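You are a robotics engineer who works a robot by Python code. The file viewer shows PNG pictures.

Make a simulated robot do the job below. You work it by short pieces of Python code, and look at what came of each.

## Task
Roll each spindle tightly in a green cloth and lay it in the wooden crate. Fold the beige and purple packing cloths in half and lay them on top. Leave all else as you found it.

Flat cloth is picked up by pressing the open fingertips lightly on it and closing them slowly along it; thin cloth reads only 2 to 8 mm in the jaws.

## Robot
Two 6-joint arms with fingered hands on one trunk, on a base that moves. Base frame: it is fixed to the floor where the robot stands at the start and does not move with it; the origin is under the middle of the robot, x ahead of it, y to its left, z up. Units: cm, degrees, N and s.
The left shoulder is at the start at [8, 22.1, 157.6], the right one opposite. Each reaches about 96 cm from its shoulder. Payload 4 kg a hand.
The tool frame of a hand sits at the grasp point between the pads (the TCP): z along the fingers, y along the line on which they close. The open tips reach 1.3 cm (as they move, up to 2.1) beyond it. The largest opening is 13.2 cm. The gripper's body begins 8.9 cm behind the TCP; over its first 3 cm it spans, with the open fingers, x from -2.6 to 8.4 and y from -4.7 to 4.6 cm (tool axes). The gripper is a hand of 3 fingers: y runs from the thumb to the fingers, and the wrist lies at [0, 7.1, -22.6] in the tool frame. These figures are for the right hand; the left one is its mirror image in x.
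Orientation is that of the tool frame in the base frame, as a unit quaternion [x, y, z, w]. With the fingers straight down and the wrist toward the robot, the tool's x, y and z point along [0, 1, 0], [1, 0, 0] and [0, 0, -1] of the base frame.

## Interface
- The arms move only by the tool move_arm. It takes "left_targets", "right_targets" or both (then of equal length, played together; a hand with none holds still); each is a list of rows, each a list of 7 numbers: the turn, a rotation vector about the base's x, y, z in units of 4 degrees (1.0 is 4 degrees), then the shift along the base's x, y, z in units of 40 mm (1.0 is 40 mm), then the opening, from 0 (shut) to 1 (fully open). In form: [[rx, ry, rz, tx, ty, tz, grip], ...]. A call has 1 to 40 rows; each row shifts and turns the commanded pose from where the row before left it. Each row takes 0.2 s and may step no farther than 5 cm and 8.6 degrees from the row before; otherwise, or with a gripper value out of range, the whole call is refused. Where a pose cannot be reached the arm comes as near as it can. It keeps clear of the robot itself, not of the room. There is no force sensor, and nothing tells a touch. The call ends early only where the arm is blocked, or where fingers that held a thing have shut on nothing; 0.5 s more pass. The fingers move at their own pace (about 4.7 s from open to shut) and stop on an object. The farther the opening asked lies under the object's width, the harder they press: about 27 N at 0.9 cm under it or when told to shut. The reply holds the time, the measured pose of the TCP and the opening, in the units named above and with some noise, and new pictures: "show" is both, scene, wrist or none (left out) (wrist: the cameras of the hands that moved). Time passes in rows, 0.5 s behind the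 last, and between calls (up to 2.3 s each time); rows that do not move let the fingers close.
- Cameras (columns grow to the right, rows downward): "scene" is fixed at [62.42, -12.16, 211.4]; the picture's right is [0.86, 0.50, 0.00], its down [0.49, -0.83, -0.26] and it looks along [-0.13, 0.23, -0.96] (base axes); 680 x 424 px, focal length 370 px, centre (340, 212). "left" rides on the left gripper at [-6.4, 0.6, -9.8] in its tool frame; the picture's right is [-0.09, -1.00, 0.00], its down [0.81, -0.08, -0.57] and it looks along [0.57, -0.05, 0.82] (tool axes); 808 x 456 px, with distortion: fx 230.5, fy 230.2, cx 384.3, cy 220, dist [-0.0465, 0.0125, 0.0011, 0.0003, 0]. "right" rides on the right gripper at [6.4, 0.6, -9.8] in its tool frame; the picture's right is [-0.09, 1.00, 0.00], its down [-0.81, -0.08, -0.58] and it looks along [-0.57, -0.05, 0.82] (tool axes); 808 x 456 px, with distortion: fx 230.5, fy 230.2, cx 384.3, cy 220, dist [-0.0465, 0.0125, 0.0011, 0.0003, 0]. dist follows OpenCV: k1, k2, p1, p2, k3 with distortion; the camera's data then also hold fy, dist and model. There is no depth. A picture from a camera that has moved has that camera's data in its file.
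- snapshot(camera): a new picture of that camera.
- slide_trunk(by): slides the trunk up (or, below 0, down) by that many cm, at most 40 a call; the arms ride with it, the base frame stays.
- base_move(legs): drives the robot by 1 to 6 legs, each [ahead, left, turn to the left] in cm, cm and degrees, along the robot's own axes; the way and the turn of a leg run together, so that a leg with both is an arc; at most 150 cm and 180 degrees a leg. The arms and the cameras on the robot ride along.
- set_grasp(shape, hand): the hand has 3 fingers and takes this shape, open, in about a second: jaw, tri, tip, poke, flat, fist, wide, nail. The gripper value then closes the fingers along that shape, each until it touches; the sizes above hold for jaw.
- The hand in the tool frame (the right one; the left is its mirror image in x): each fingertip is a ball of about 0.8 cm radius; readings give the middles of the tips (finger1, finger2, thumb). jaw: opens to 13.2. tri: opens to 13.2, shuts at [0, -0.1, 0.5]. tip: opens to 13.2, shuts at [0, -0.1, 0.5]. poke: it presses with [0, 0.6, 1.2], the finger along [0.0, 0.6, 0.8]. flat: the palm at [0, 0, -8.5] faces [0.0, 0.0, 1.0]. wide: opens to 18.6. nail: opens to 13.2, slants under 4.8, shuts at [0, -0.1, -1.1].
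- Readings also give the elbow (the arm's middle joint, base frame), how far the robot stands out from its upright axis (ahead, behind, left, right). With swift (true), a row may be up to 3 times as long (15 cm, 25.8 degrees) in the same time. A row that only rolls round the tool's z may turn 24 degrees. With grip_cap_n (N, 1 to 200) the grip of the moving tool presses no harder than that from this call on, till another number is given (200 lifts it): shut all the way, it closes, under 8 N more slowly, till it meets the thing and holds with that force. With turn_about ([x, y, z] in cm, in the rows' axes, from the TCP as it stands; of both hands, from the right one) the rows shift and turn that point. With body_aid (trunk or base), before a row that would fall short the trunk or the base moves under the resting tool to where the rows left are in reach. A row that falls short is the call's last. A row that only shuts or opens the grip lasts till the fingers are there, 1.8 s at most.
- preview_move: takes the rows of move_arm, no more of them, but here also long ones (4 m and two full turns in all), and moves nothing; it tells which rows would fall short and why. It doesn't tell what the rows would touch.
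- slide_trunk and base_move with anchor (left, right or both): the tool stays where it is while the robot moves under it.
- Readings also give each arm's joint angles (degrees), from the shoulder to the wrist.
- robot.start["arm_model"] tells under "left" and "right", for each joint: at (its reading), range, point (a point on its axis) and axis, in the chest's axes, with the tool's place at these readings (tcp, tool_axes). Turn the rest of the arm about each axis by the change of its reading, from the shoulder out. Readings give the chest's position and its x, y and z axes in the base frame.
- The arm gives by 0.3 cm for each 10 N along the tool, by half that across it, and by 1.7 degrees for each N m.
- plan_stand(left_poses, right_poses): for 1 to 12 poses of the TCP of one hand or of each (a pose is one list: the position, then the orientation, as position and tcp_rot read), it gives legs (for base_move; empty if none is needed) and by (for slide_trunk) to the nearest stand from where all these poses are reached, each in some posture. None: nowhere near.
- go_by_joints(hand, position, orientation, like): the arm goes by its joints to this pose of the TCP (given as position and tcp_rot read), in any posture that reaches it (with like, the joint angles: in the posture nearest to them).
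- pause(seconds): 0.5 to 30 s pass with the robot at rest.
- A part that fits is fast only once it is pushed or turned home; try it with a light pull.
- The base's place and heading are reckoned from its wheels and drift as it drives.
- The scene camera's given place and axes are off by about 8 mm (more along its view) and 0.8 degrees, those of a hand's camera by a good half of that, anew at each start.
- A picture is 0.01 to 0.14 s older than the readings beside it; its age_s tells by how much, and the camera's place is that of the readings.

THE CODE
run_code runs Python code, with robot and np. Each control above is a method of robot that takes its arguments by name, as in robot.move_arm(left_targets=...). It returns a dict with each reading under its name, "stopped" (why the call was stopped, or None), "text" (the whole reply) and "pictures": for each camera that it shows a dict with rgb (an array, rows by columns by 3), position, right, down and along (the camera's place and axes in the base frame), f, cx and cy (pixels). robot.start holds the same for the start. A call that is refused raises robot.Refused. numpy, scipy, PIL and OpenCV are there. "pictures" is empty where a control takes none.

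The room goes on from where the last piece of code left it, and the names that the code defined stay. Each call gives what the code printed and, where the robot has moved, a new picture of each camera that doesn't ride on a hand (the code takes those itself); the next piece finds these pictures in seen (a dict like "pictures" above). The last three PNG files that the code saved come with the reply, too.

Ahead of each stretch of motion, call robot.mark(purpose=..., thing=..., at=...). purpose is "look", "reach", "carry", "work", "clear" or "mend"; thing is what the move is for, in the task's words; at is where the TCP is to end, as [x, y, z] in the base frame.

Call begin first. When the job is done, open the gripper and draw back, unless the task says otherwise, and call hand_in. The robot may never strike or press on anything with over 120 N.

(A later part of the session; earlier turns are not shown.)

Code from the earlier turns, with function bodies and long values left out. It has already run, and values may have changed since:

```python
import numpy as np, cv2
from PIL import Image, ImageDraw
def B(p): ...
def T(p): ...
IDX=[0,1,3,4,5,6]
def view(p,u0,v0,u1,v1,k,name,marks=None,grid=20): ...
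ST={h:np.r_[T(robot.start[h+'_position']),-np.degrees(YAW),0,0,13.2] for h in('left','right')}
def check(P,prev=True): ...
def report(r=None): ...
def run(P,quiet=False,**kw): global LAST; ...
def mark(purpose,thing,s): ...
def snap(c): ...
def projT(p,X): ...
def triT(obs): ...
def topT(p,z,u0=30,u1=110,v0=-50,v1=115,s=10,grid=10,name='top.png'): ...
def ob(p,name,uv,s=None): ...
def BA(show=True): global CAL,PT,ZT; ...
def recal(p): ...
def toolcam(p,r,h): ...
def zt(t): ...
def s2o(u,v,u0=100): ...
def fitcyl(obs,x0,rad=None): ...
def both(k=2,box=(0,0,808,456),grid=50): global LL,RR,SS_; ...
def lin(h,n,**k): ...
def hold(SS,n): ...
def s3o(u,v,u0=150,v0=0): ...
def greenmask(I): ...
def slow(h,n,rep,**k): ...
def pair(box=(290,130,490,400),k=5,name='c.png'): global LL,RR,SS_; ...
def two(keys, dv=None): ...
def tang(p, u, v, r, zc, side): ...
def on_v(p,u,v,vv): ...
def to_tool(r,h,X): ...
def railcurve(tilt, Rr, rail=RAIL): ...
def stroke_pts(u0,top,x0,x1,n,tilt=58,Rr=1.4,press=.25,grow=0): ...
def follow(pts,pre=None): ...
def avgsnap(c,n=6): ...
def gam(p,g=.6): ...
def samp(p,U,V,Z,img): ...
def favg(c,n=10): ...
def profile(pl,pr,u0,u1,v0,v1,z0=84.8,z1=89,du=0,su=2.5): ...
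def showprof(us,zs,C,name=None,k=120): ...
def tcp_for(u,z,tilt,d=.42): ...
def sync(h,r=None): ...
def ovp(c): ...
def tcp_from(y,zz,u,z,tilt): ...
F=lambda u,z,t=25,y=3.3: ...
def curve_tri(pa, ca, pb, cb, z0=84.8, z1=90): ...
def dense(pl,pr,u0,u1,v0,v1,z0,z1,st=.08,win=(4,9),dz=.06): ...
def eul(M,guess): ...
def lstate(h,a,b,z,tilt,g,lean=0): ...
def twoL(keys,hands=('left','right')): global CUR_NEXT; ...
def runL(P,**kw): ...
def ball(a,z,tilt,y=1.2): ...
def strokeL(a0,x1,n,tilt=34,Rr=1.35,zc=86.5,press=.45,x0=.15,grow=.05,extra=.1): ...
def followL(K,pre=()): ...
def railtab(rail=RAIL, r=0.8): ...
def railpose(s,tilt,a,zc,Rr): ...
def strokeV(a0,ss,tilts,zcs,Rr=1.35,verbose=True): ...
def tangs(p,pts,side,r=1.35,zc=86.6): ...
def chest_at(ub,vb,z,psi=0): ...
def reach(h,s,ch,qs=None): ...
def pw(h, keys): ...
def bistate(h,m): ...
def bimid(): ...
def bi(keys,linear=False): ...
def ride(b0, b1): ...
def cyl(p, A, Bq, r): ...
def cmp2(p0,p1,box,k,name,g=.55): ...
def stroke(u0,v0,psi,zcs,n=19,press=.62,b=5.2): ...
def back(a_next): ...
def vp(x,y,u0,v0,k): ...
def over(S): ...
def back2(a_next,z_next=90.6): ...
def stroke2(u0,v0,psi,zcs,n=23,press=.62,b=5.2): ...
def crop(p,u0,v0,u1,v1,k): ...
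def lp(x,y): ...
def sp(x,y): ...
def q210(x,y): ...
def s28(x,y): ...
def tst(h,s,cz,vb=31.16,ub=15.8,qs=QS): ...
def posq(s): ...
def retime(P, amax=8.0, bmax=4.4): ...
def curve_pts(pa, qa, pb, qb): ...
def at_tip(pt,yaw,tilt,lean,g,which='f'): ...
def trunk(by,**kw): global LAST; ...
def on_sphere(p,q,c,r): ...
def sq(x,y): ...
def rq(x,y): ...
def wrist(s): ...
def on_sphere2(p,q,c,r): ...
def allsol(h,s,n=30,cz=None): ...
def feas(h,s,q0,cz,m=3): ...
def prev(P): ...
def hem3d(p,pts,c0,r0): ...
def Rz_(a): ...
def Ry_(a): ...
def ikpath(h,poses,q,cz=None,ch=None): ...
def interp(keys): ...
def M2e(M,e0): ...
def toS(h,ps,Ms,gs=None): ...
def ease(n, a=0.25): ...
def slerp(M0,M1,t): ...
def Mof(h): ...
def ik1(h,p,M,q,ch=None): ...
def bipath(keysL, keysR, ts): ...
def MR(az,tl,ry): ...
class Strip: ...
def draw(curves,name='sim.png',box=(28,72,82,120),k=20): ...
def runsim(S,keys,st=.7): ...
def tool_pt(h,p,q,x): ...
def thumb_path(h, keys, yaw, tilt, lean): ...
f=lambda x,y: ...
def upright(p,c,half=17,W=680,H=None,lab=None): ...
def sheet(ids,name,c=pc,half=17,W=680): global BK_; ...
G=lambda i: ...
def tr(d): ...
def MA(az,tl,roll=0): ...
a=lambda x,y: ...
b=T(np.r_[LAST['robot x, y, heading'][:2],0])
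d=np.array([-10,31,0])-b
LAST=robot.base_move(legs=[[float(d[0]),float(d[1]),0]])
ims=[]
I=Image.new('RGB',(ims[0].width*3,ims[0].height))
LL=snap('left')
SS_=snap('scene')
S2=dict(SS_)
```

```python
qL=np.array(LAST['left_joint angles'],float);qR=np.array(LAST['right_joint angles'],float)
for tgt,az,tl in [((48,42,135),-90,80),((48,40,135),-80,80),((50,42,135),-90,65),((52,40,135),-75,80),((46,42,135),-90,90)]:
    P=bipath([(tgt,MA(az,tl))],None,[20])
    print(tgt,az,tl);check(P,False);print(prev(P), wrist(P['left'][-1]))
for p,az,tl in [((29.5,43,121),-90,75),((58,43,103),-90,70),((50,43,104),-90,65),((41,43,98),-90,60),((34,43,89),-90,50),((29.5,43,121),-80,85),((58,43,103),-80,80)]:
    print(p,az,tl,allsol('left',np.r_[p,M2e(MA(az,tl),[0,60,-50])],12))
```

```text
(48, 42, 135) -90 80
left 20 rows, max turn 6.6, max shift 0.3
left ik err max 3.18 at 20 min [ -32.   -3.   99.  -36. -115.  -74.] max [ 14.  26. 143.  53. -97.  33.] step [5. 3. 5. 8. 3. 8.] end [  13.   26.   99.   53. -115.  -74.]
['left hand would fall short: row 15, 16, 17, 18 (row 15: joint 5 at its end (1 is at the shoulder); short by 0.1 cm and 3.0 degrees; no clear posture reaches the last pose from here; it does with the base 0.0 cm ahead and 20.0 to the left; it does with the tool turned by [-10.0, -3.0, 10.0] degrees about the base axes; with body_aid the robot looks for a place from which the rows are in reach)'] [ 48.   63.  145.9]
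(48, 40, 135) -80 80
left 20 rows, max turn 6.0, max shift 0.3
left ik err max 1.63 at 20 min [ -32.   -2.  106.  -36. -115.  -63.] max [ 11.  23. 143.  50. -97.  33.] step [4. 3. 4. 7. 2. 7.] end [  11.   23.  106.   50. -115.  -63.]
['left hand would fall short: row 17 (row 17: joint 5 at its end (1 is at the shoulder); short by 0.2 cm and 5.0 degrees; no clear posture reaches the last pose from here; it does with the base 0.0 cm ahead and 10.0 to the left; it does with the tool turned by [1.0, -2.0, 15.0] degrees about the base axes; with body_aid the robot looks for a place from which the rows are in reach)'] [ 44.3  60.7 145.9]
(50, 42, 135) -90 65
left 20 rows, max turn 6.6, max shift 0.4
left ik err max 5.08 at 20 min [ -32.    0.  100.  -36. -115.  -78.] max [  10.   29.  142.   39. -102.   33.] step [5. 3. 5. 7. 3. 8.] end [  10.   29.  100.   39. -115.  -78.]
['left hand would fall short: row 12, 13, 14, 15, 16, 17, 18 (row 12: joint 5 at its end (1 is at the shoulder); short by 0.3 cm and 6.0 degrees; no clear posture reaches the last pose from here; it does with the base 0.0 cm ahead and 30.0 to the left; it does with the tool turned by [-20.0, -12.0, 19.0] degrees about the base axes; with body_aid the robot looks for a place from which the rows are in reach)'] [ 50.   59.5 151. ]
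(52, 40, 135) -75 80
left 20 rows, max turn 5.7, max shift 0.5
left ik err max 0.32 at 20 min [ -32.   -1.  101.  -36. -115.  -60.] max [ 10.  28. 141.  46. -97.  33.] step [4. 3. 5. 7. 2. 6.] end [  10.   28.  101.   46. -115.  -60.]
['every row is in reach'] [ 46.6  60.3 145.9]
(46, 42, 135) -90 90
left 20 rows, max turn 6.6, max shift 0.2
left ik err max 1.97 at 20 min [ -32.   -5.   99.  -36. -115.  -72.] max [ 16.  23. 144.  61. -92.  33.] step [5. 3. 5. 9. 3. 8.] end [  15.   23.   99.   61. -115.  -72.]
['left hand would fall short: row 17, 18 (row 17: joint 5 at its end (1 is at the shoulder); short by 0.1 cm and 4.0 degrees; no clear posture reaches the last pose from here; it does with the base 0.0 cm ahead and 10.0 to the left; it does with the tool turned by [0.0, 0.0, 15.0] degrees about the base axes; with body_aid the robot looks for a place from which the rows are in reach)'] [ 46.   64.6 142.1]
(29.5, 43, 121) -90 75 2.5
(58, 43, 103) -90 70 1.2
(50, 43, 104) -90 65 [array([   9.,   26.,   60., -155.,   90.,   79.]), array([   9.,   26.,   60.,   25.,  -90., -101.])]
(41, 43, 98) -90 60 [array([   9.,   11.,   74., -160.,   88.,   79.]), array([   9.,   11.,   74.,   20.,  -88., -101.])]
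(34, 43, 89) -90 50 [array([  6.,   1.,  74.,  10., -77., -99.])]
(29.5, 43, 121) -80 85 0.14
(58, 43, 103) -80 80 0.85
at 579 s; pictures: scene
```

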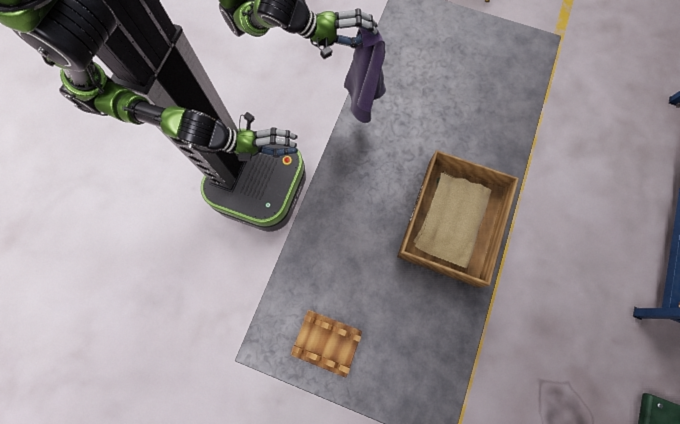

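```python
P=bipath([((50,35,135),MA(-78,83),0)],[((35.5,25,114.5),MA(45,85,92),4.5)],[22])
check(P,False);print(prev(P), wrist(P['left'][-1]),wrist(P['right'][-1]))
for p in [(44,33.5,114),]:
    for az in (35,45,55,65):
        print(az,allsol('right',np.r_[p,M2e(MA(az,85,95),[0,60,50])],10))
for p,az,tl in [((29.5,35,121),-80,85),((29.5,35,121),-90,85),((58,35,103),-80,75),((58,35,103),-90,75),((50,35,104),-90,65),((34,35,89),-90,50)]:
    print(p,az,tl,allsol('left',np.r_[p,M2e(MA(az,tl),[0,60,-50])],12))
for p,az,tl in [((29.5,11.5,121),0,80),((29.5,11.5,121),0,60),((58,11.5,103),0,90),((34,11.5,89),0,60)]:
    print(p,az,tl,allsol('right',np.r_[p,M2e(MA(az,tl),[0,60,0])],12))
```

```text
left 22 rows, max turn 5.3, max shift 0.6
left ik err max 0.00 at 17 min [ -32.   -2.  104.  -36. -114.  -58.] max [  5.  25. 141.  48. -96.  33.] step [3. 3. 4. 6. 2. 6.] end [   5.   25.  104.   48. -114.  -58.]
right 22 rows, max turn 4.8, max shift 0.7
right ik err max 0.00 at 21 min [  4. -37. 104.  18. -92. -25.] max [ 11. -17. 141.  87. -63.   2.] step [1. 1. 3. 4. 3. 2.] end [  7. -17. 104.  87. -92.   2.]
['every row is in reach'] [ 45.5  56.1 144.8] [ 24.6   4.  116.2]
35 [array([-13.,  -8.,  95.,  91., -61.,   4.])]
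45 [array([ -8.,  -4.,  91.,  90., -76.,   4.])]
55 [array([ -5.,   2.,  84.,  89., -89.,   4.])]
65 [array([  -3.,    8.,   77.,   88., -101.,    2.])]
(29.5, 35, 121) -80 85 [array([  10.,  -13.,  124., -133.,  105.,  105.]), array([  10.,  -13.,  124.,   47., -105.,  -75.])]
(29.5, 35, 121) -90 85 [array([   9.,   -7.,  118., -131.,  112.,   99.]), array([   9.,   -7.,  118.,   49., -112.,  -81.])]
(58, 35, 103) -80 75 [array([   3.,   41.,   26., -142.,   67.,   81.]), array([  3.,  41.,  26.,  38., -67., -99.])]
(58, 35, 103) -90 75 1.4
(50, 35, 104) -90 65 [array([   0.,   24.,   62., -155.,   87.,   87.]), array([  0.,  24.,  62.,  25., -87., -93.])]
(34, 35, 89) -90 50 [array([ -6.,   1.,  74.,  10., -75., -87.])]
(29.5, 11.5, 121) 0 80 [array([-21., -43., 145., -16., -65.,  24.])]
(29.5, 11.5, 121) 0 60 1.94
(58, 11.5, 103) 0 90 [array([ -6.,   2.,  75., -11., -28.,  14.])]
(34, 11.5, 89) 0 60 [array([-11., -21.,  90.,  -5., -50.,  15.])]
at 579 s; pictures: scene
```

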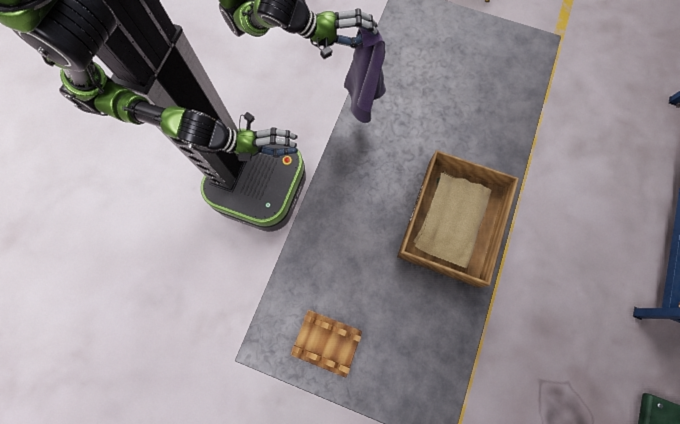

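```python
mark('reach','purple packing cloth, second corner',[44,33.5,114])
run(P)
SS_=snap('scene');LL=snap('left');RR=snap('right')
view(RR,0,0,808,456,2,'r.png',grid=50)
S2=dict(SS_);S2['rgb']=(255*(SS_['rgb']/255.)**.6).astype(np.uint8)
view(S2,290,20,450,190,6,'s.png',grid=10)
```

```text
left cmd [ 50.    35.   135.   -29.83  59.44 -76.13   0.  ] off [ 0.12  0.19 -0.01] [ 0.2  0.3 -0. ] w 0.7 tips [[-1.17, 0.83, 0.34], [1.23, 0.73, 0.23], [-0.01, -0.64, -0.03]] q [4.9, 24.7, 104.9, 47.9, -114.3, -56.9]
right cmd [ 35.5   25.   114.5  -87.02  82.95  44.78   4.5 ] off [ 0.1  0.1 -0.1] [-0.   0.1 -0.2] w 4.29 tips [[1.22, 2.99, 0.61], [-1.25, 2.92, 0.48], [-0.04, -3.19, 0.38]] q [7.6, -17.7, 105.0, 87.3, -91.5, 1.9]
t 583.8 chest [-14.03, 27.48, 158.49] base [-14.31, 27.12, 9.6]
at 584 s; pictures: scene, r.png, s.png
```

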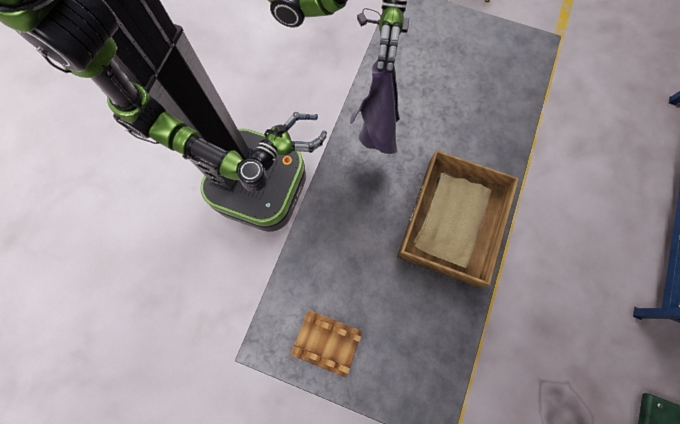

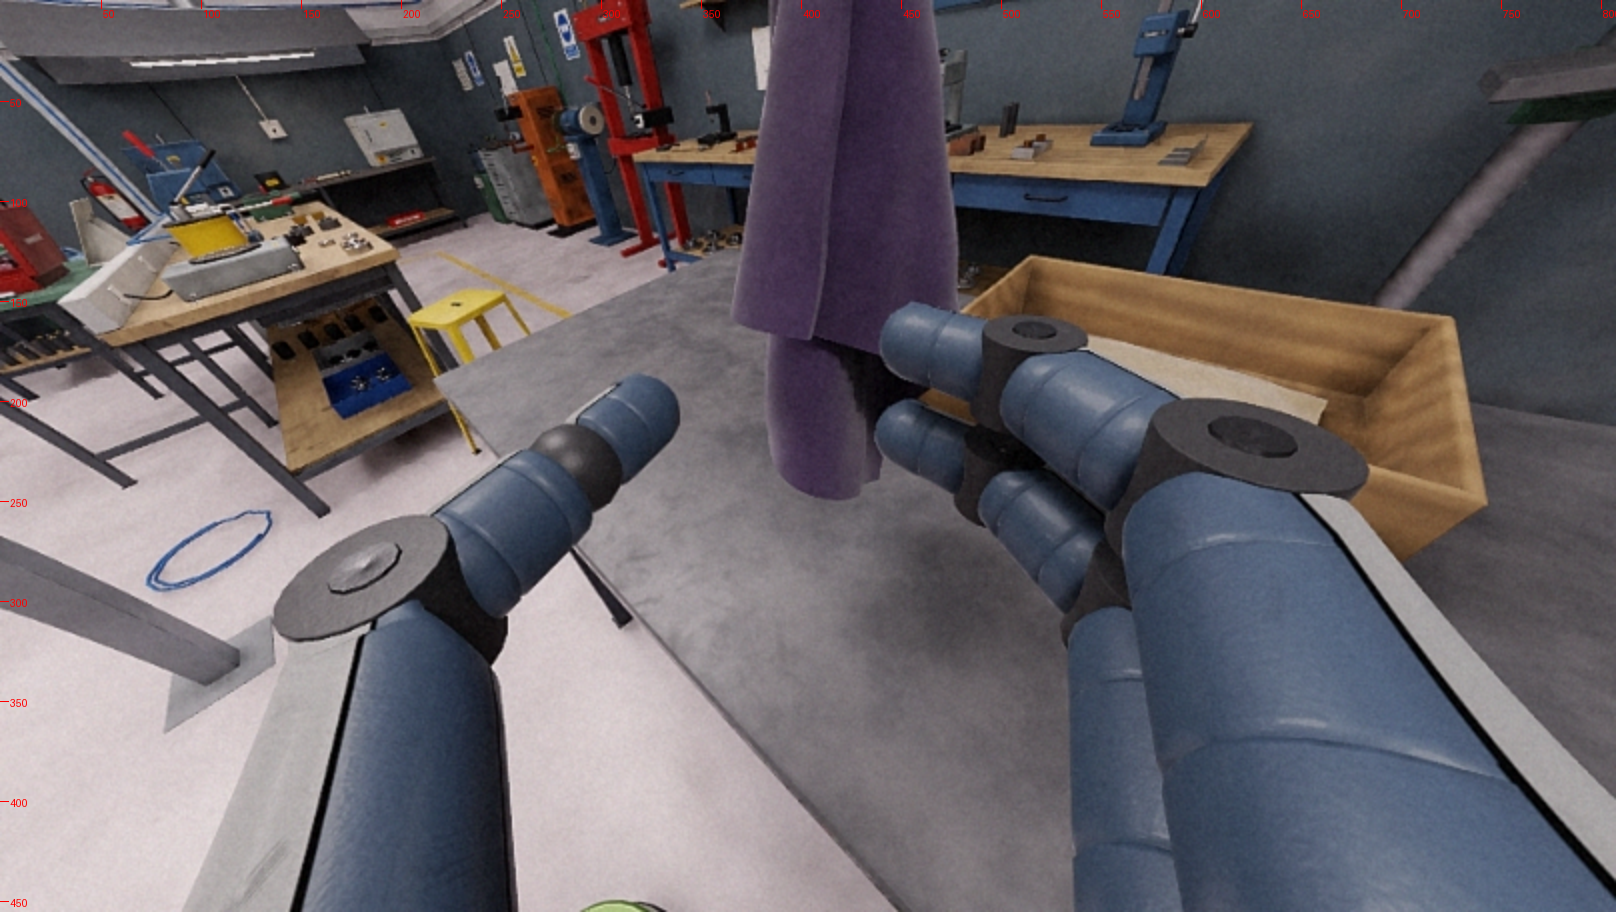

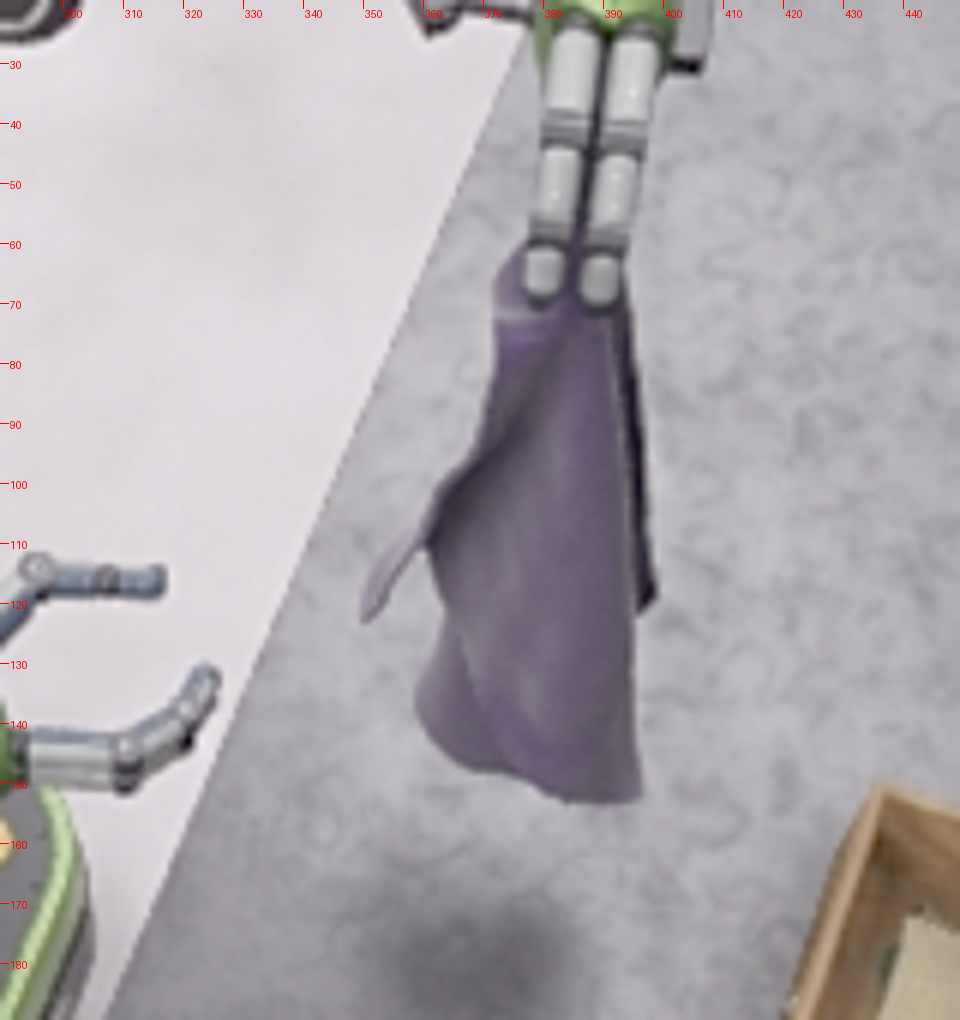

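```python
ims=[];PS=[]
for i in range(4):
    RR=snap('right');SS_=snap('scene');PS.append((RR,SS_))
    R2=dict(RR);R2['rgb']=(255*(RR['rgb']/255.)**.6).astype(np.uint8)
    S2=dict(SS_);S2['rgb']=(255*(SS_['rgb']/255.)**.6).astype(np.uint8)
    ims.append((view(R2,350,70,470,210,3,None,grid=20),view(S2,340,85,385,135,8,None,grid=10)))
I=Image.new('RGB',(360*4,820))
for i,(a,b) in enumerate(ims):I.paste(a,(i*360,0));I.paste(b,(i*360,420))
I.save('c.png')
```

```text
at 587 s; pictures: c.png
```

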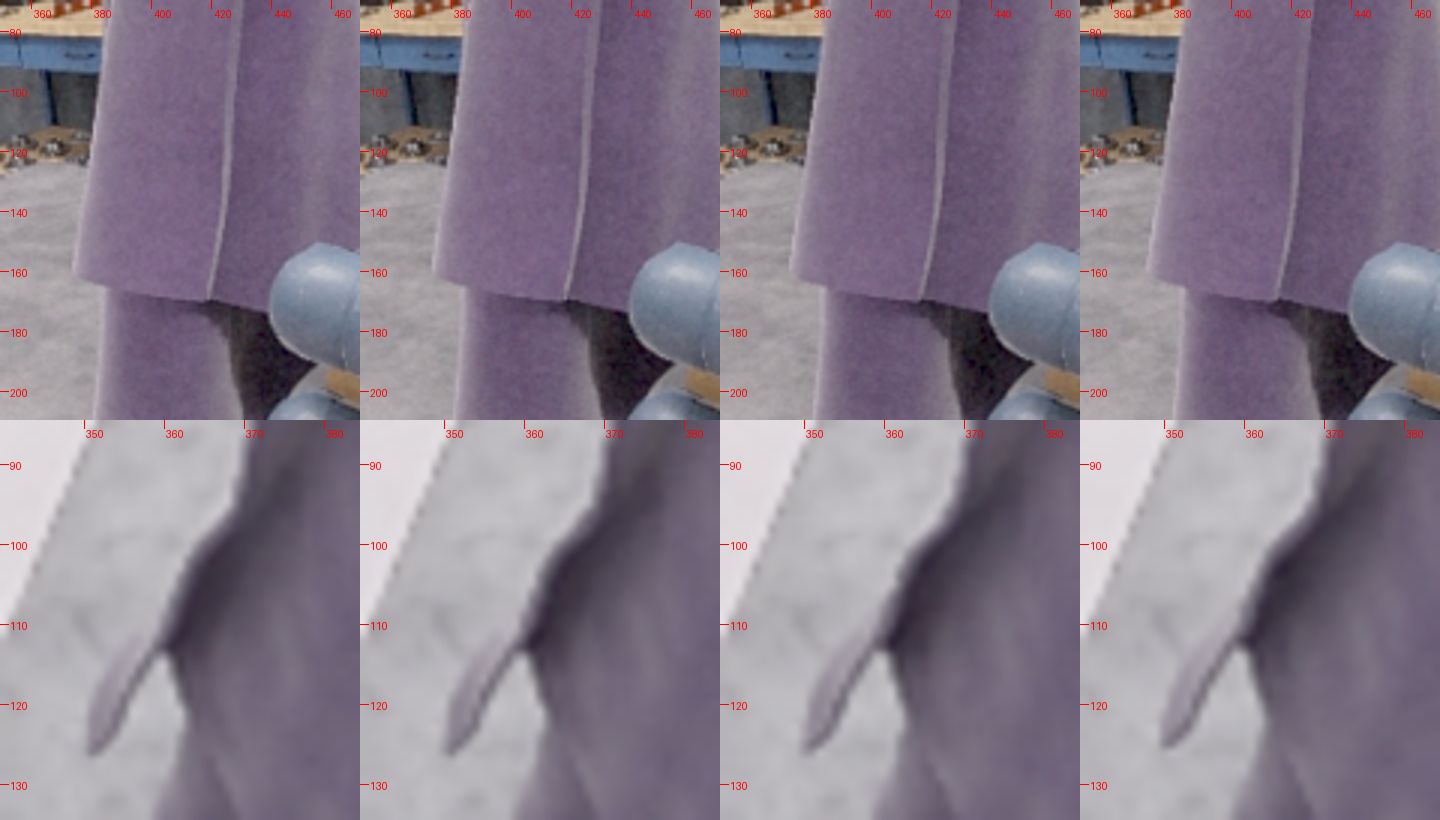

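```python
R1,S1=PS[-1]
print(triT([(R1,415.5,169.5),(S1,350,125)]))
print('bottom edge');curve_pts(R1,[(415.5,169.5),(400,168),(385,165),(374,160)],S1,[(350.3,125.3),(353,121),(356,116),(359.5,112),(360.5,108)])
print('hem');curve_pts(R1,[(418.5,155),(421,140),(422.5,110),(424,80)],S1,[(350,124),(352,117),(356,111),(360,104),(363,100),(368,94),(370,86)])
print(T(R1['position']))
RR=snap('right');SS_=snap('scene');LL=snap('left')
R2=dict(RR);R2['rgb']=(255*(RR['rgb']/255.)**.6).astype(np.uint8)
S2=dict(SS_);S2['rgb']=(255*(SS_['rgb']/255.)**.6).astype(np.uint8)
I=Image.new('RGB',(1200,800));I.paste(view(R2,330,20,490,220,4,None,grid=20),(0,0));I.paste(view(S2,340,60,395,140,10,None,grid=10),(640,0));I.save('c.png')
view(LL,0,0,808,456,2,'l.png',grid=50)
```

```text
(array([ 43.95,  30.49, 110.62]), [0.07, 0.07])
bottom edge
[415.5 169.5] (array([ 44.03,  30.52, 110.54]), [0.02, 0.02]) 0.0
[400 168] (array([ 44.19,  32.42, 110.06]), [0.01, 0.01]) 1.0
[385 165] (array([ 44.4 ,  34.61, 109.68]), [0.0, 0.0]) 2.0
[374 160] (array([ 44.84,  36.68, 109.52]), [0.0, 0.0]) 3.3
hem
[418.5 155. ] (array([ 44.03,  30.15, 111.97]), [0.02, 0.02]) 0.0
[421 140] (array([ 44.18,  29.96, 113.19]), [0.01, 0.01]) 0.2
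[422.5 110. ] (array([ 44.42,  29.95, 115.35]), [0.0, 0.0]) 0.7
[424  80] (array([ 44.68,  29.97, 117.23]), [0.0, 0.0]) 1.1
[ 30.15878048  19.30262703 120.25805248]
at 588 s; pictures: c.png, l.png
```

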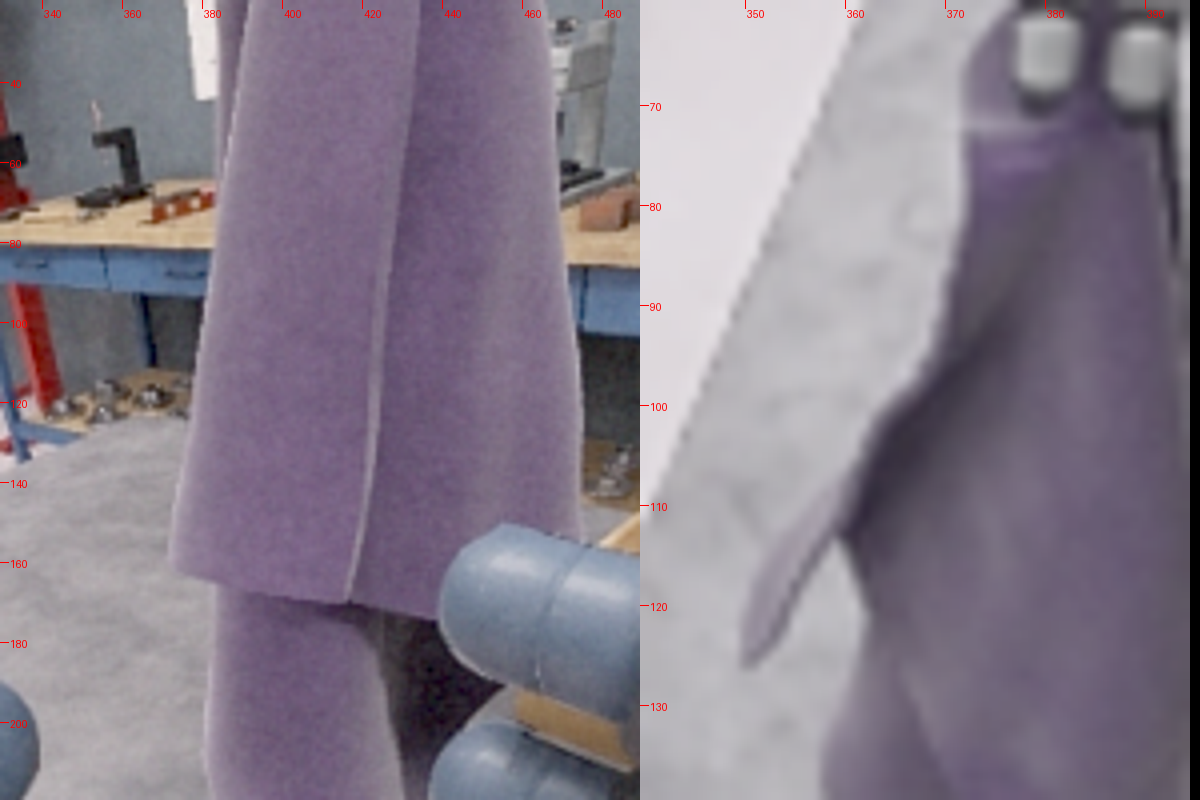

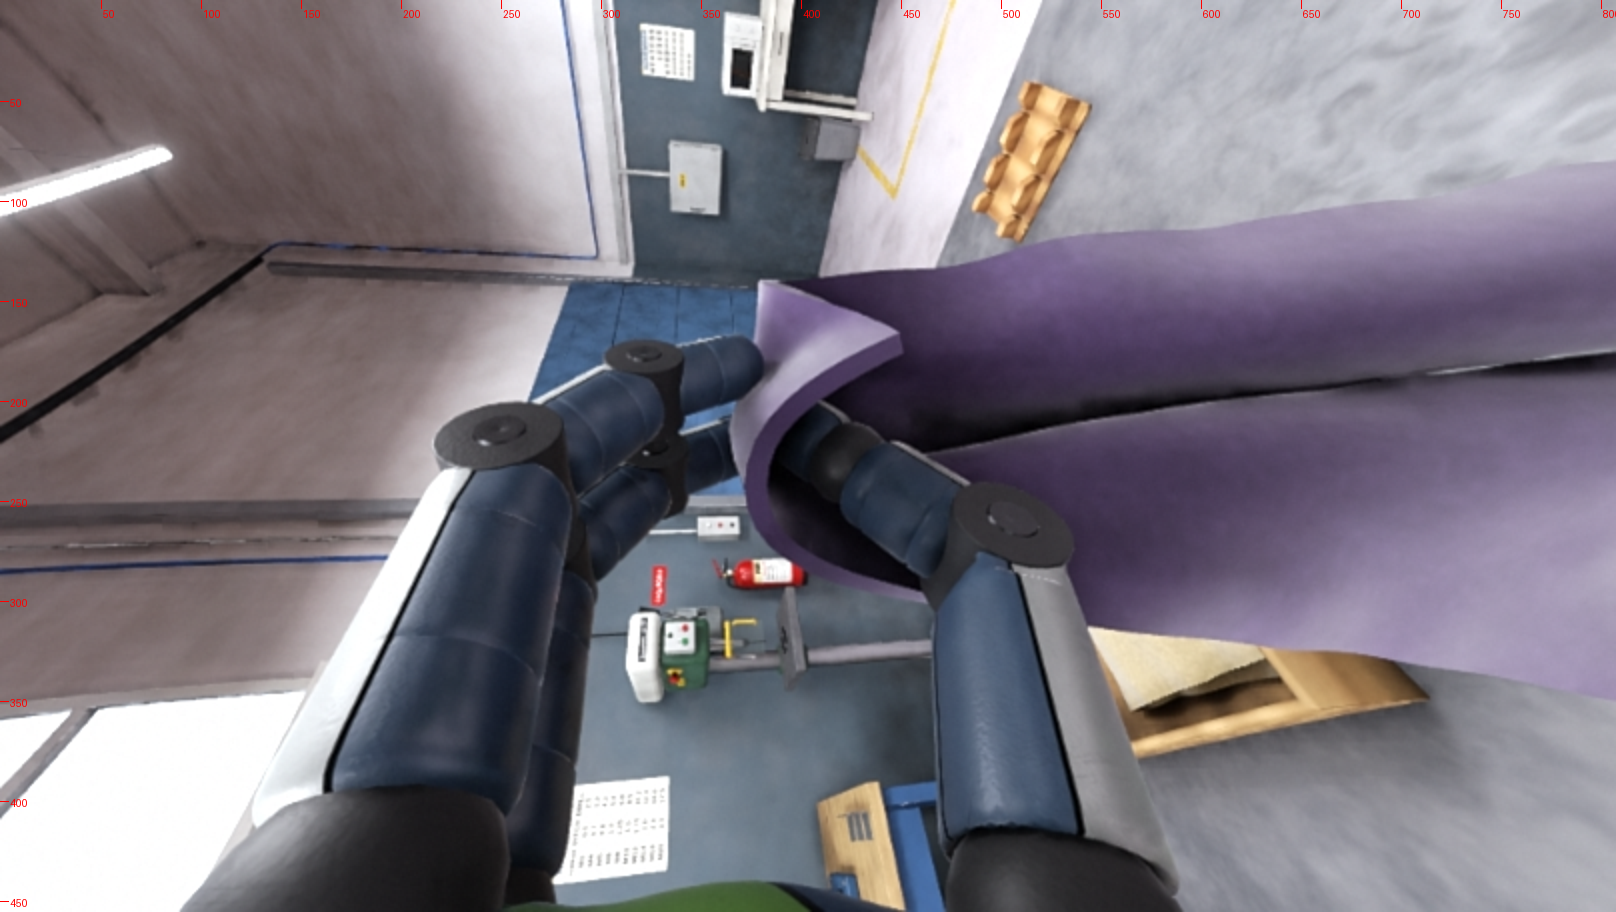

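```python
curve_pts(RR,[(420,170.5),(428,172),(437,173.5)],SS_,[(360,113),(362,120),(365,130),(369,138)])
P=bipath(None,[((42.3,25.6,113.0),MA(63,88,92),3.6)],[6])
check(P,False);print(prev(P))
run(P)
RR=snap('right');SS_=snap('scene')
R2=dict(RR);R2['rgb']=(255*(RR['rgb']/255.)**.6).astype(np.uint8)
S2=dict(SS_);S2['rgb']=(255*(SS_['rgb']/255.)**.6).astype(np.uint8)
I=Image.new('RGB',(1500,900));I.paste(view(R2,290,50,510,275,4,None,grid=20),(0,0));I.paste(view(S2,325,80,385,170,10,None,grid=10),(880,0));I.save('c.png')
```

```text
[420.  170.5] (array([ 47.76,  32.89, 107.99]), [0.0, 0.0]) 1.7
[428 172] (array([ 48.28,  32.23, 107.75]), [0.01, 0.01]) 2.0
[437.  173.5] (array([ 49.03,  31.58, 107.41]), [0.01, 0.01]) 2.3
right 6 rows, max turn 3.9, max shift 1.5
right ik err max 0.00 at 1 min [   8.  -17.   78.   87. -110.   -5.] max [  8.   5. 105.  88. -92.   2.] step [0. 5. 6. 0. 4. 2.] end [   8.    5.   78.   87. -110.   -5.]
['every row is in reach']
left cmd [ 50.    35.   135.   -29.83  59.44 -76.13   0.  ] off [0.07 0.12 0.01] [0.2 0.2 0. ] w 0.7 tips [[-1.17, 0.83, 0.34], [1.23, 0.73, 0.23], [-0.01, -0.64, -0.03]] q [4.8, 24.6, 105.3, 47.8, -114.3, -56.8]
right cmd [ 42.3   25.6  113.   -88.08  85.6   62.93   3.6 ] off [ 0.01  0.13 -0.07] [0.1 0.1 0.2] w 3.67 tips [[1.18, 2.65, 0.46], [-1.2, 2.57, 0.51], [-0.04, -2.67, 0.42]] q [7.8, 4.4, 78.8, 87.3, -110.1, -4.6]
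t 590.0 chest [-13.97, 27.49, 158.49] base [-14.31, 27.12, 9.6]
at 590 s; pictures: scene, c.png
```

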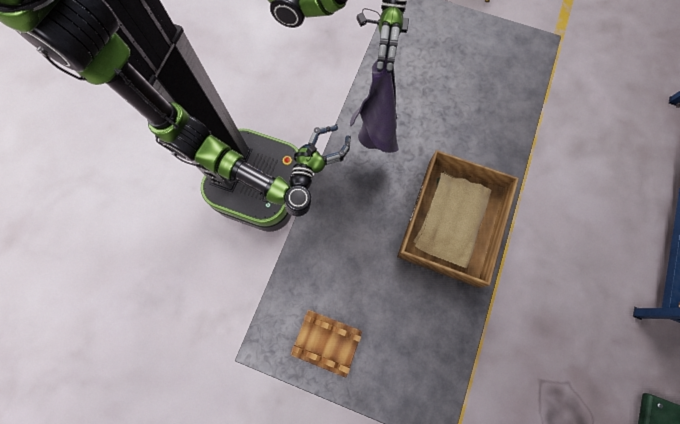

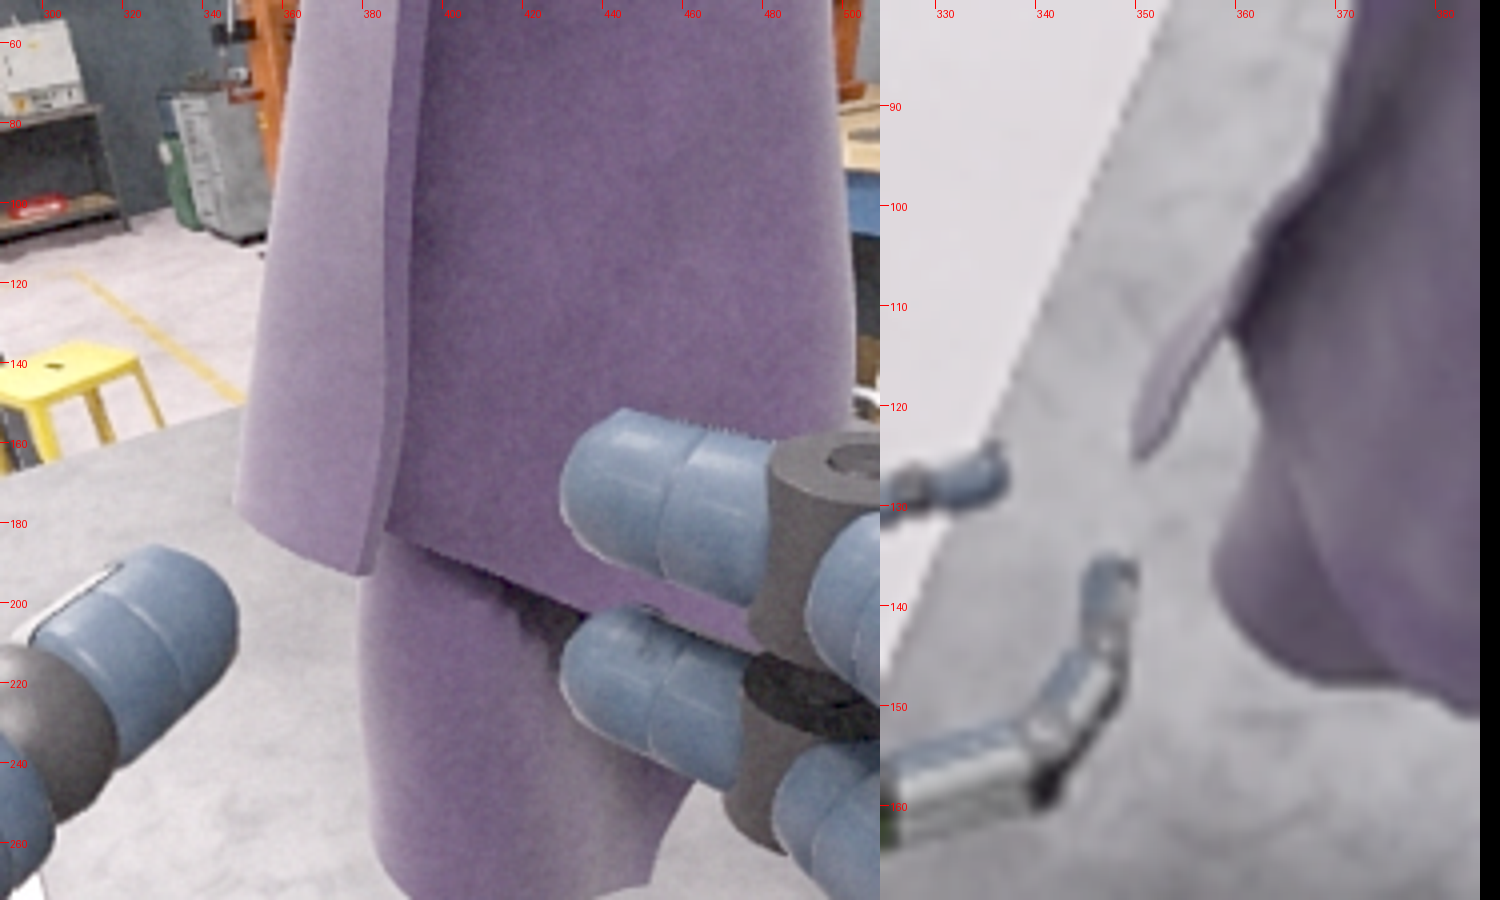

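```python
c1=triT([(R1,416.3,169.5),(RR,380,193)]);c2=triT([(RR,380,193),(SS_,350.3,125.3)]);print(c1,c2)
print('fold',triT([(R1,373,160),(RR,348.5,176)]))
M=Mof('right');print('fingers',projT(SS_,ST['right'][:3]+M@[1.2,2.65,.5]),'thumb',projT(SS_,ST['right'][:3]+M@[0,-2.67,.4]))
```

```text
(array([ 43.74,  30.17, 110.78]), [0.01, 0.01]) (array([ 43.97,  30.62, 110.47]), [0.05, 0.05])
fold (array([ 43.19,  34.85, 110.53]), [0.14, 0.14])
fingers [[346.60883251 137.00622352]] thumb [[333.96717316 126.39310264]]
at 590 s; pictures: none, as the robot has not moved
```

```python
P=bipath(None,[((43.5,29.6,112.8),MA(66,88,92),3.6),((44.1,32.4,112.7),MA(67,88,92),3.2)],[3,6])
check(P,False);print(prev(P))
run(P)
RR=snap('right');SS_=snap('scene')
R2=dict(RR);R2['rgb']=(255*(RR['rgb']/255.)**.6).astype(np.uint8)
S2=dict(SS_);S2['rgb']=(255*(SS_['rgb']/255.)**.6).astype(np.uint8)
I=Image.new('RGB',(1500,900));I.paste(view(R2,290,100,510,325,4,None,grid=20),(0,0));I.paste(view(S2,325,80,385,170,10,None,grid=10),(880,0));I.save('c.png')
```

```text
right 6 rows, max turn 1.3, max shift 1.9
right ik err max 0.00 at 5 min [  -1.    5.   71.   87. -110.   -6.] max [   8.   10.   78.   87. -105.   -5.] step [3. 2. 2. 0. 1. 0.] end [  -1.   10.   71.   87. -105.   -6.]
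['every row is in reach']
left cmd [ 50.    35.   135.   -29.83  59.44 -76.13   0.  ] off [ 0.13  0.16 -0.01] [0.1 0.2 0.1] w 0.7 tips [[-1.17, 0.83, 0.34], [1.23, 0.73, 0.23], [-0.01, -0.64, -0.03]] q [4.8, 24.6, 105.2, 47.8, -114.3, -56.8]
right cmd [ 44.1   32.4  112.7  -87.3   84.89  66.92   3.2 ] off [ 0.1   0.13 -0.13] [ 0.2  0.2 -0.1] w 3.28 tips [[1.28, 2.4, 0.43], [-1.13, 2.37, 0.49], [-0.07, -2.53, 0.39]] q [-1.4, 9.6, 71.7, 87.6, -104.5, -6.2]
t 592.1 chest [-13.93, 27.52, 158.49] base [-14.31, 27.12, 9.6]
at 592 s; pictures: scene, c.png
```

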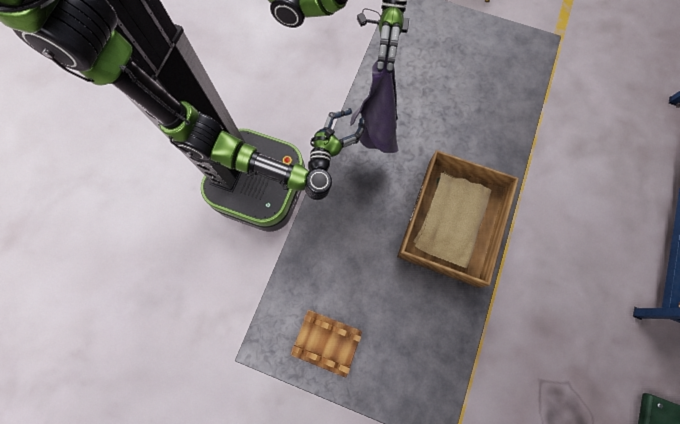

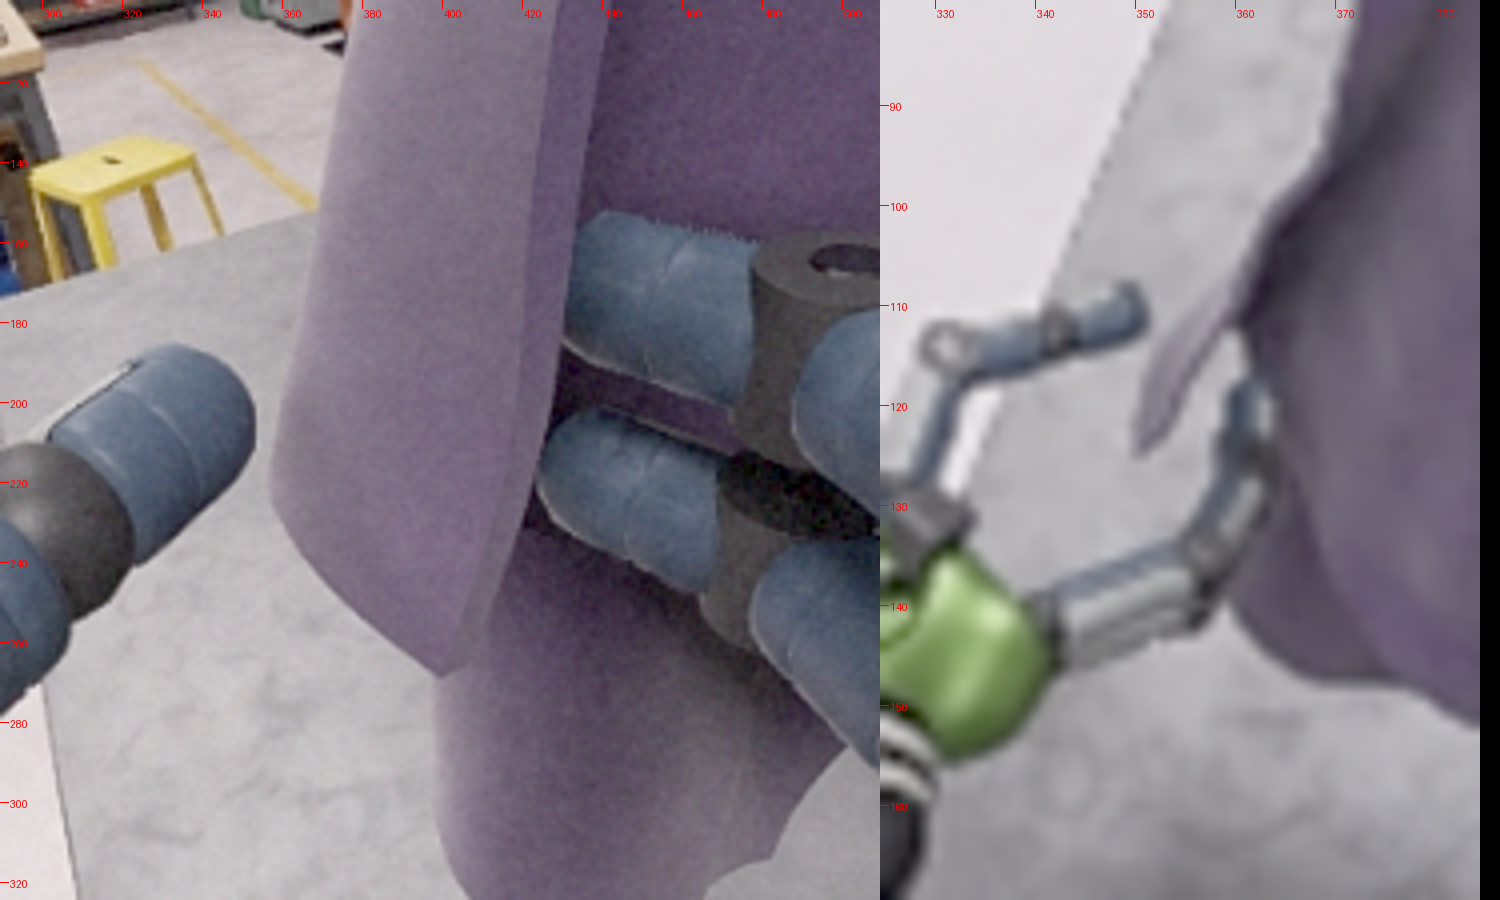

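```python
s=ST['right'].copy();SSr=np.array([s]+[np.r_[s[:6],g] for g in (2.4,1.6,0.8,0,0,0,0,0)])
run({'right':SSr},grip_cap_n=20)
RR=snap('right');SS_=snap('scene')
R2=dict(RR);R2['rgb']=(255*(RR['rgb']/255.)**.6).astype(np.uint8)
S2=dict(SS_);S2['rgb']=(255*(SS_['rgb']/255.)**.6).astype(np.uint8)
I=Image.new('RGB',(1500,900));I.paste(view(R2,290,100,510,325,4,None,grid=20),(0,0));I.paste(view(S2,325,80,385,170,10,None,grid=10),(880,0));I.save('c.png')
```

```text
left cmd [ 50.    35.   135.   -29.83  59.44 -76.13   0.  ] off [ 0.11  0.15 -0.01] [ 0.2  0.2 -0.1] w 0.7 tips [[-1.17, 0.83, 0.34], [1.23, 0.73, 0.23], [-0.01, -0.64, -0.03]] q [4.8, 24.6, 105.2, 47.8, -114.3, -56.8]
right cmd [ 44.1   32.4  112.7  -87.3   84.89  66.92   0.  ] off [ 0.1   0.12 -0.12] [ 0.1  0.3 -0.2] w 1.21 tips [[1.2, 0.77, 0.31], [-1.16, 1.01, 0.3], [-0.08, -0.81, 0.13]] q [-1.4, 9.6, 71.7, 87.6, -104.5, -6.2]
t 594.9 chest [-13.93, 27.51, 158.49] base [-14.31, 27.12, 9.6]
at 595 s; pictures: scene, c.png
```

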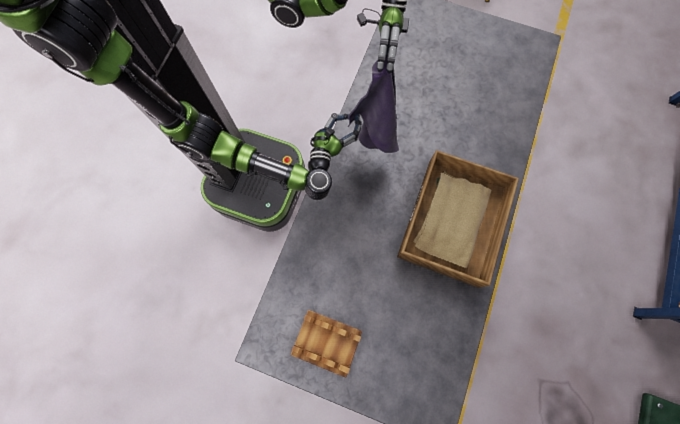

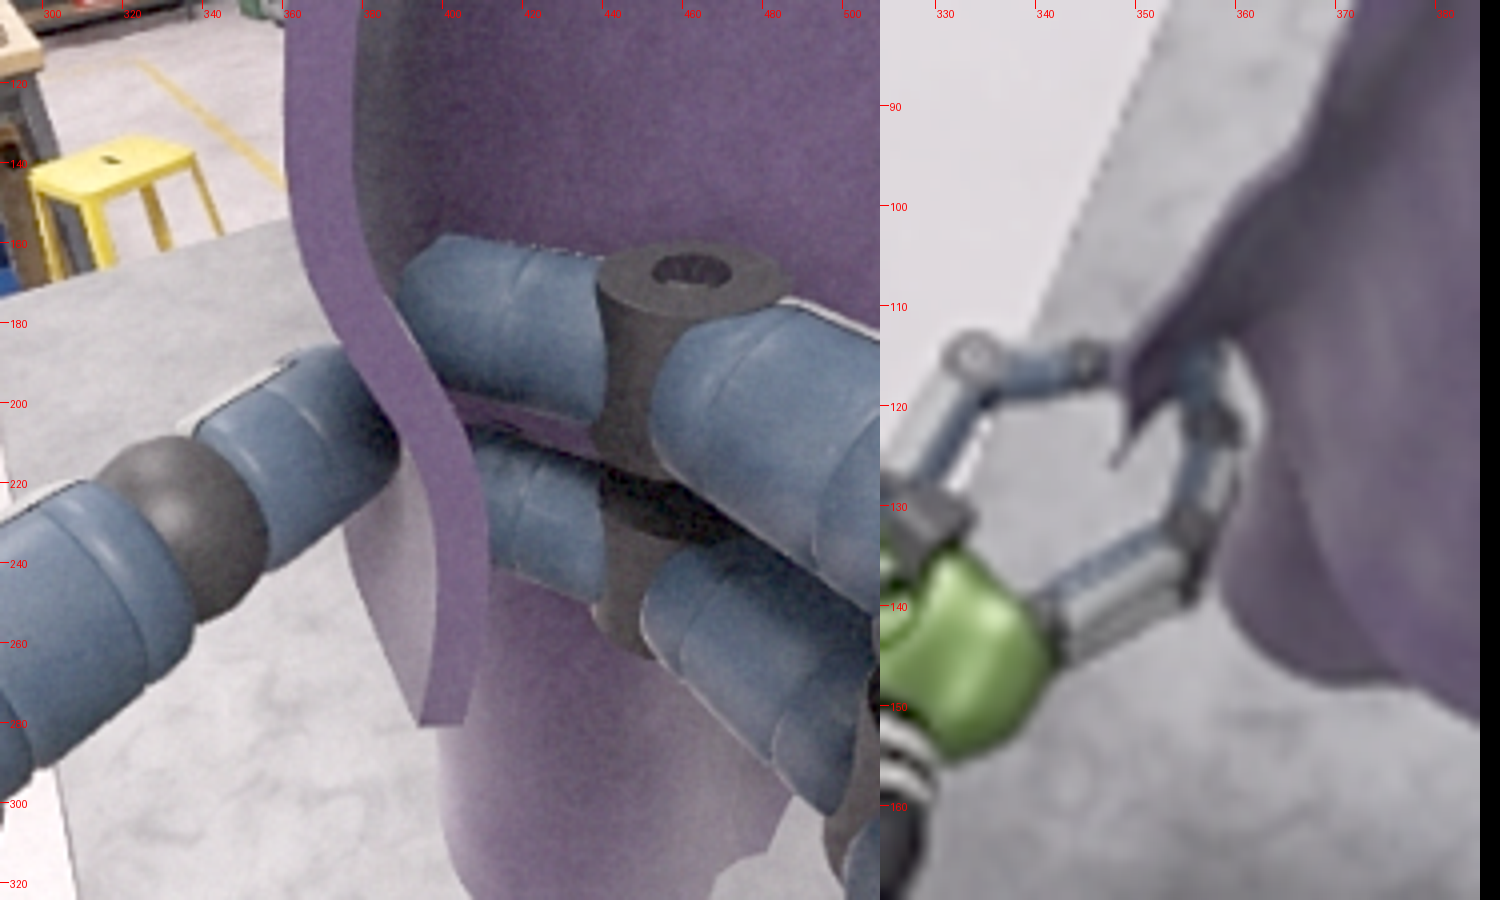

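```python
qL=np.array(LAST['left_joint angles'],float);qR=np.array(LAST['right_joint angles'],float)
q0=np.array(qR);q0[IDX]=[-20,-40,140,-15,-60,20]
for p in [(33,16.5,126),(31,16.5,125),(29.5,16.5,122),(29.5,16.5,119)]:
    for az,tl in [(0,85),(0,100),(15,85),(15,95),(25,85),(25,75)]:
        q,e=ik1('right',p,MA(az,tl),q0);print(p,az,tl,q[IDX].round(),round(e,2))
q0=np.array(qL)
for p in [(33,40,126),(29.5,40,122),(29.5,40,119),(45,40,112),(58,40,103)]:
    for az,tl,ry in [(-78,83,0),(-78,83,25),(-85,85,25),(-78,70,0),(-78,90,30)]:
        q,e=ik1('left',p,MR(az,tl,ry),q0);print(p,az,tl,ry,q[IDX].round(),round(e,2))
```

```text
(33, 16.5, 126) 0 85 [-35. -33. 146. -25. -76.  33.] 0.0
(33, 16.5, 126) 0 100 [-38. -37. 138. -42. -56.  49.] 0.0
(33, 16.5, 126) 15 85 [-14. -37. 147.   0. -65.  -0.] 0.36
(33, 16.5, 126) 15 95 [-14. -40. 143.   1. -47.  -1.] 0.0
(33, 16.5, 126) 25 85 [  1. -35. 147.  19. -71. -25.] 0.01
(33, 16.5, 126) 25 75 [  1. -29. 147.  17. -85. -23.] 1.66
(31, 16.5, 125) 0 85 [-39. -37. 146. -28. -74.  39.] 0.0
(31, 16.5, 125) 0 100 [-44. -40. 138. -47. -57.  57.] 0.0
(31, 16.5, 125) 15 85 [-16. -41. 147.  -2. -60.   2.] 0.37
(31, 16.5, 125) 15 95 [-16. -44. 142.  -3. -43.   3.] 0.0
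(31, 16.5, 125) 25 85 [  1. -39. 147.  20. -67. -27.] 0.11
(31, 16.5, 125) 25 75 [  2. -34. 147.  18. -79. -25.] 1.94
(29.5, 16.5, 122) 0 85 [-44. -40. 142. -32. -70.  47.] 0.0
(29.5, 16.5, 122) 0 100 [-49. -42. 133. -52. -57.  66.] 0.0
(29.5, 16.5, 122) 15 85 [-18. -45. 144.  -4. -55.   5.] 0.0
(29.5, 16.5, 122) 15 95 [-19. -47. 138.  -7. -37.   8.] 0.0
(29.5, 16.5, 122) 25 85 [  1. -43. 144.  20. -60. -29.] 0.0
(29.5, 16.5, 122) 25 75 [ -2. -39. 147.  14. -75. -22.] 0.5
(29.5, 16.5, 119) 0 85 [-44. -40. 138. -33. -66.  50.] 0.0
(29.5, 16.5, 119) 0 100 [-49. -41. 128. -55. -54.  70.] 0.0
(29.5, 16.5, 119) 15 85 [-18. -45. 139.  -4. -49.   6.] 0.0
(29.5, 16.5, 119) 15 95 [-19. -46. 133.  -7. -32.   9.] 0.0
(29.5, 16.5, 119) 25 85 [  1. -43. 139.  22. -55. -31.] 0.0
(29.5, 16.5, 119) 25 75 [ -2. -40. 143.  13. -71. -22.] 0.0
(33, 40, 126) -78 83 0 [  17.   -4.  126.   49. -115.  -70.] 0.3
(33, 40, 126) -78 83 25 [ 19. -11. 128.  51. -96. -92.] 0.0
(33, 40, 126) -85 85 25 [  18.   -7.  124.   53. -101.  -96.] 0.0
(33, 40, 126) -78 70 0 [  12.   -5.  132.   38. -115.  -69.] 2.26
(33, 40, 126) -78 90 30 [  20.  -11.  122.   60.  -91. -100.] 0.0
(29.5, 40, 122) -78 83 0 [  19.  -11.  126.   47. -113.  -78.] 0.0
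(29.5, 40, 122) -78 83 25 [  21.  -18.  127.   52.  -93. -100.] 0.0
(29.5, 40, 122) -85 85 25 [  21.  -14.  124.   52.  -98. -103.] 0.0
(29.5, 40, 122) -78 70 0 [  13.  -11.  132.   35. -115.  -74.] 0.97
(29.5, 40, 122) -78 90 30 [  23.  -18.  121.   61.  -90. -108.] 0.0
(29.5, 40, 119) -78 83 0 [  19.  -13.  122.   46. -109.  -82.] 0.0
(29.5, 40, 119) -78 83 25 [  21.  -19.  122.   52.  -89. -104.] 0.0
(29.5, 40, 119) -85 85 25 [  21.  -15.  119.   52.  -95. -107.] 0.0
(29.5, 40, 119) -78 70 0 [  13.  -11.  128.   33. -114.  -77.] 0.0
(29.5, 40, 119) -78 90 30 [  23.  -18.  116.   61.  -87. -113.] 0.0
(45, 40, 112) -78 83 0 [ 12.   9.  87.  43. -95. -86.] 0.0
(45, 40, 112) -78 83 25 [  13.    3.   89.   51.  -76. -107.] 0.0
(45, 40, 112) -85 85 25 [  13.    8.   85.   51.  -81. -113.] 0.0
(45, 40, 112) -78 70 0 [   8.    9.   94.   30. -100.  -81.] 0.0
(45, 40, 112) -78 90 30 [  14.    5.   82.   61.  -74. -119.] 0.0
(58, 40, 103) -78 83 0 [   9.   45.   12.   48.  -64. -112.] 0.43
(58, 40, 103) -78 83 25 [  10.   37.   21.   64.  -55. -137.] 0.0
(58, 40, 103) -85 85 25 [  10.   43.   12.   63.  -56. -143.] 0.93
(58, 40, 103) -78 70 0 [  6.  36.  39.  31. -74. -94.] 0.0
(58, 40, 103) -78 90 30 [  10.   40.   12.   76.  -54. -151.] 1.5
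at 595 s; pictures: none, as the robot has not moved
```

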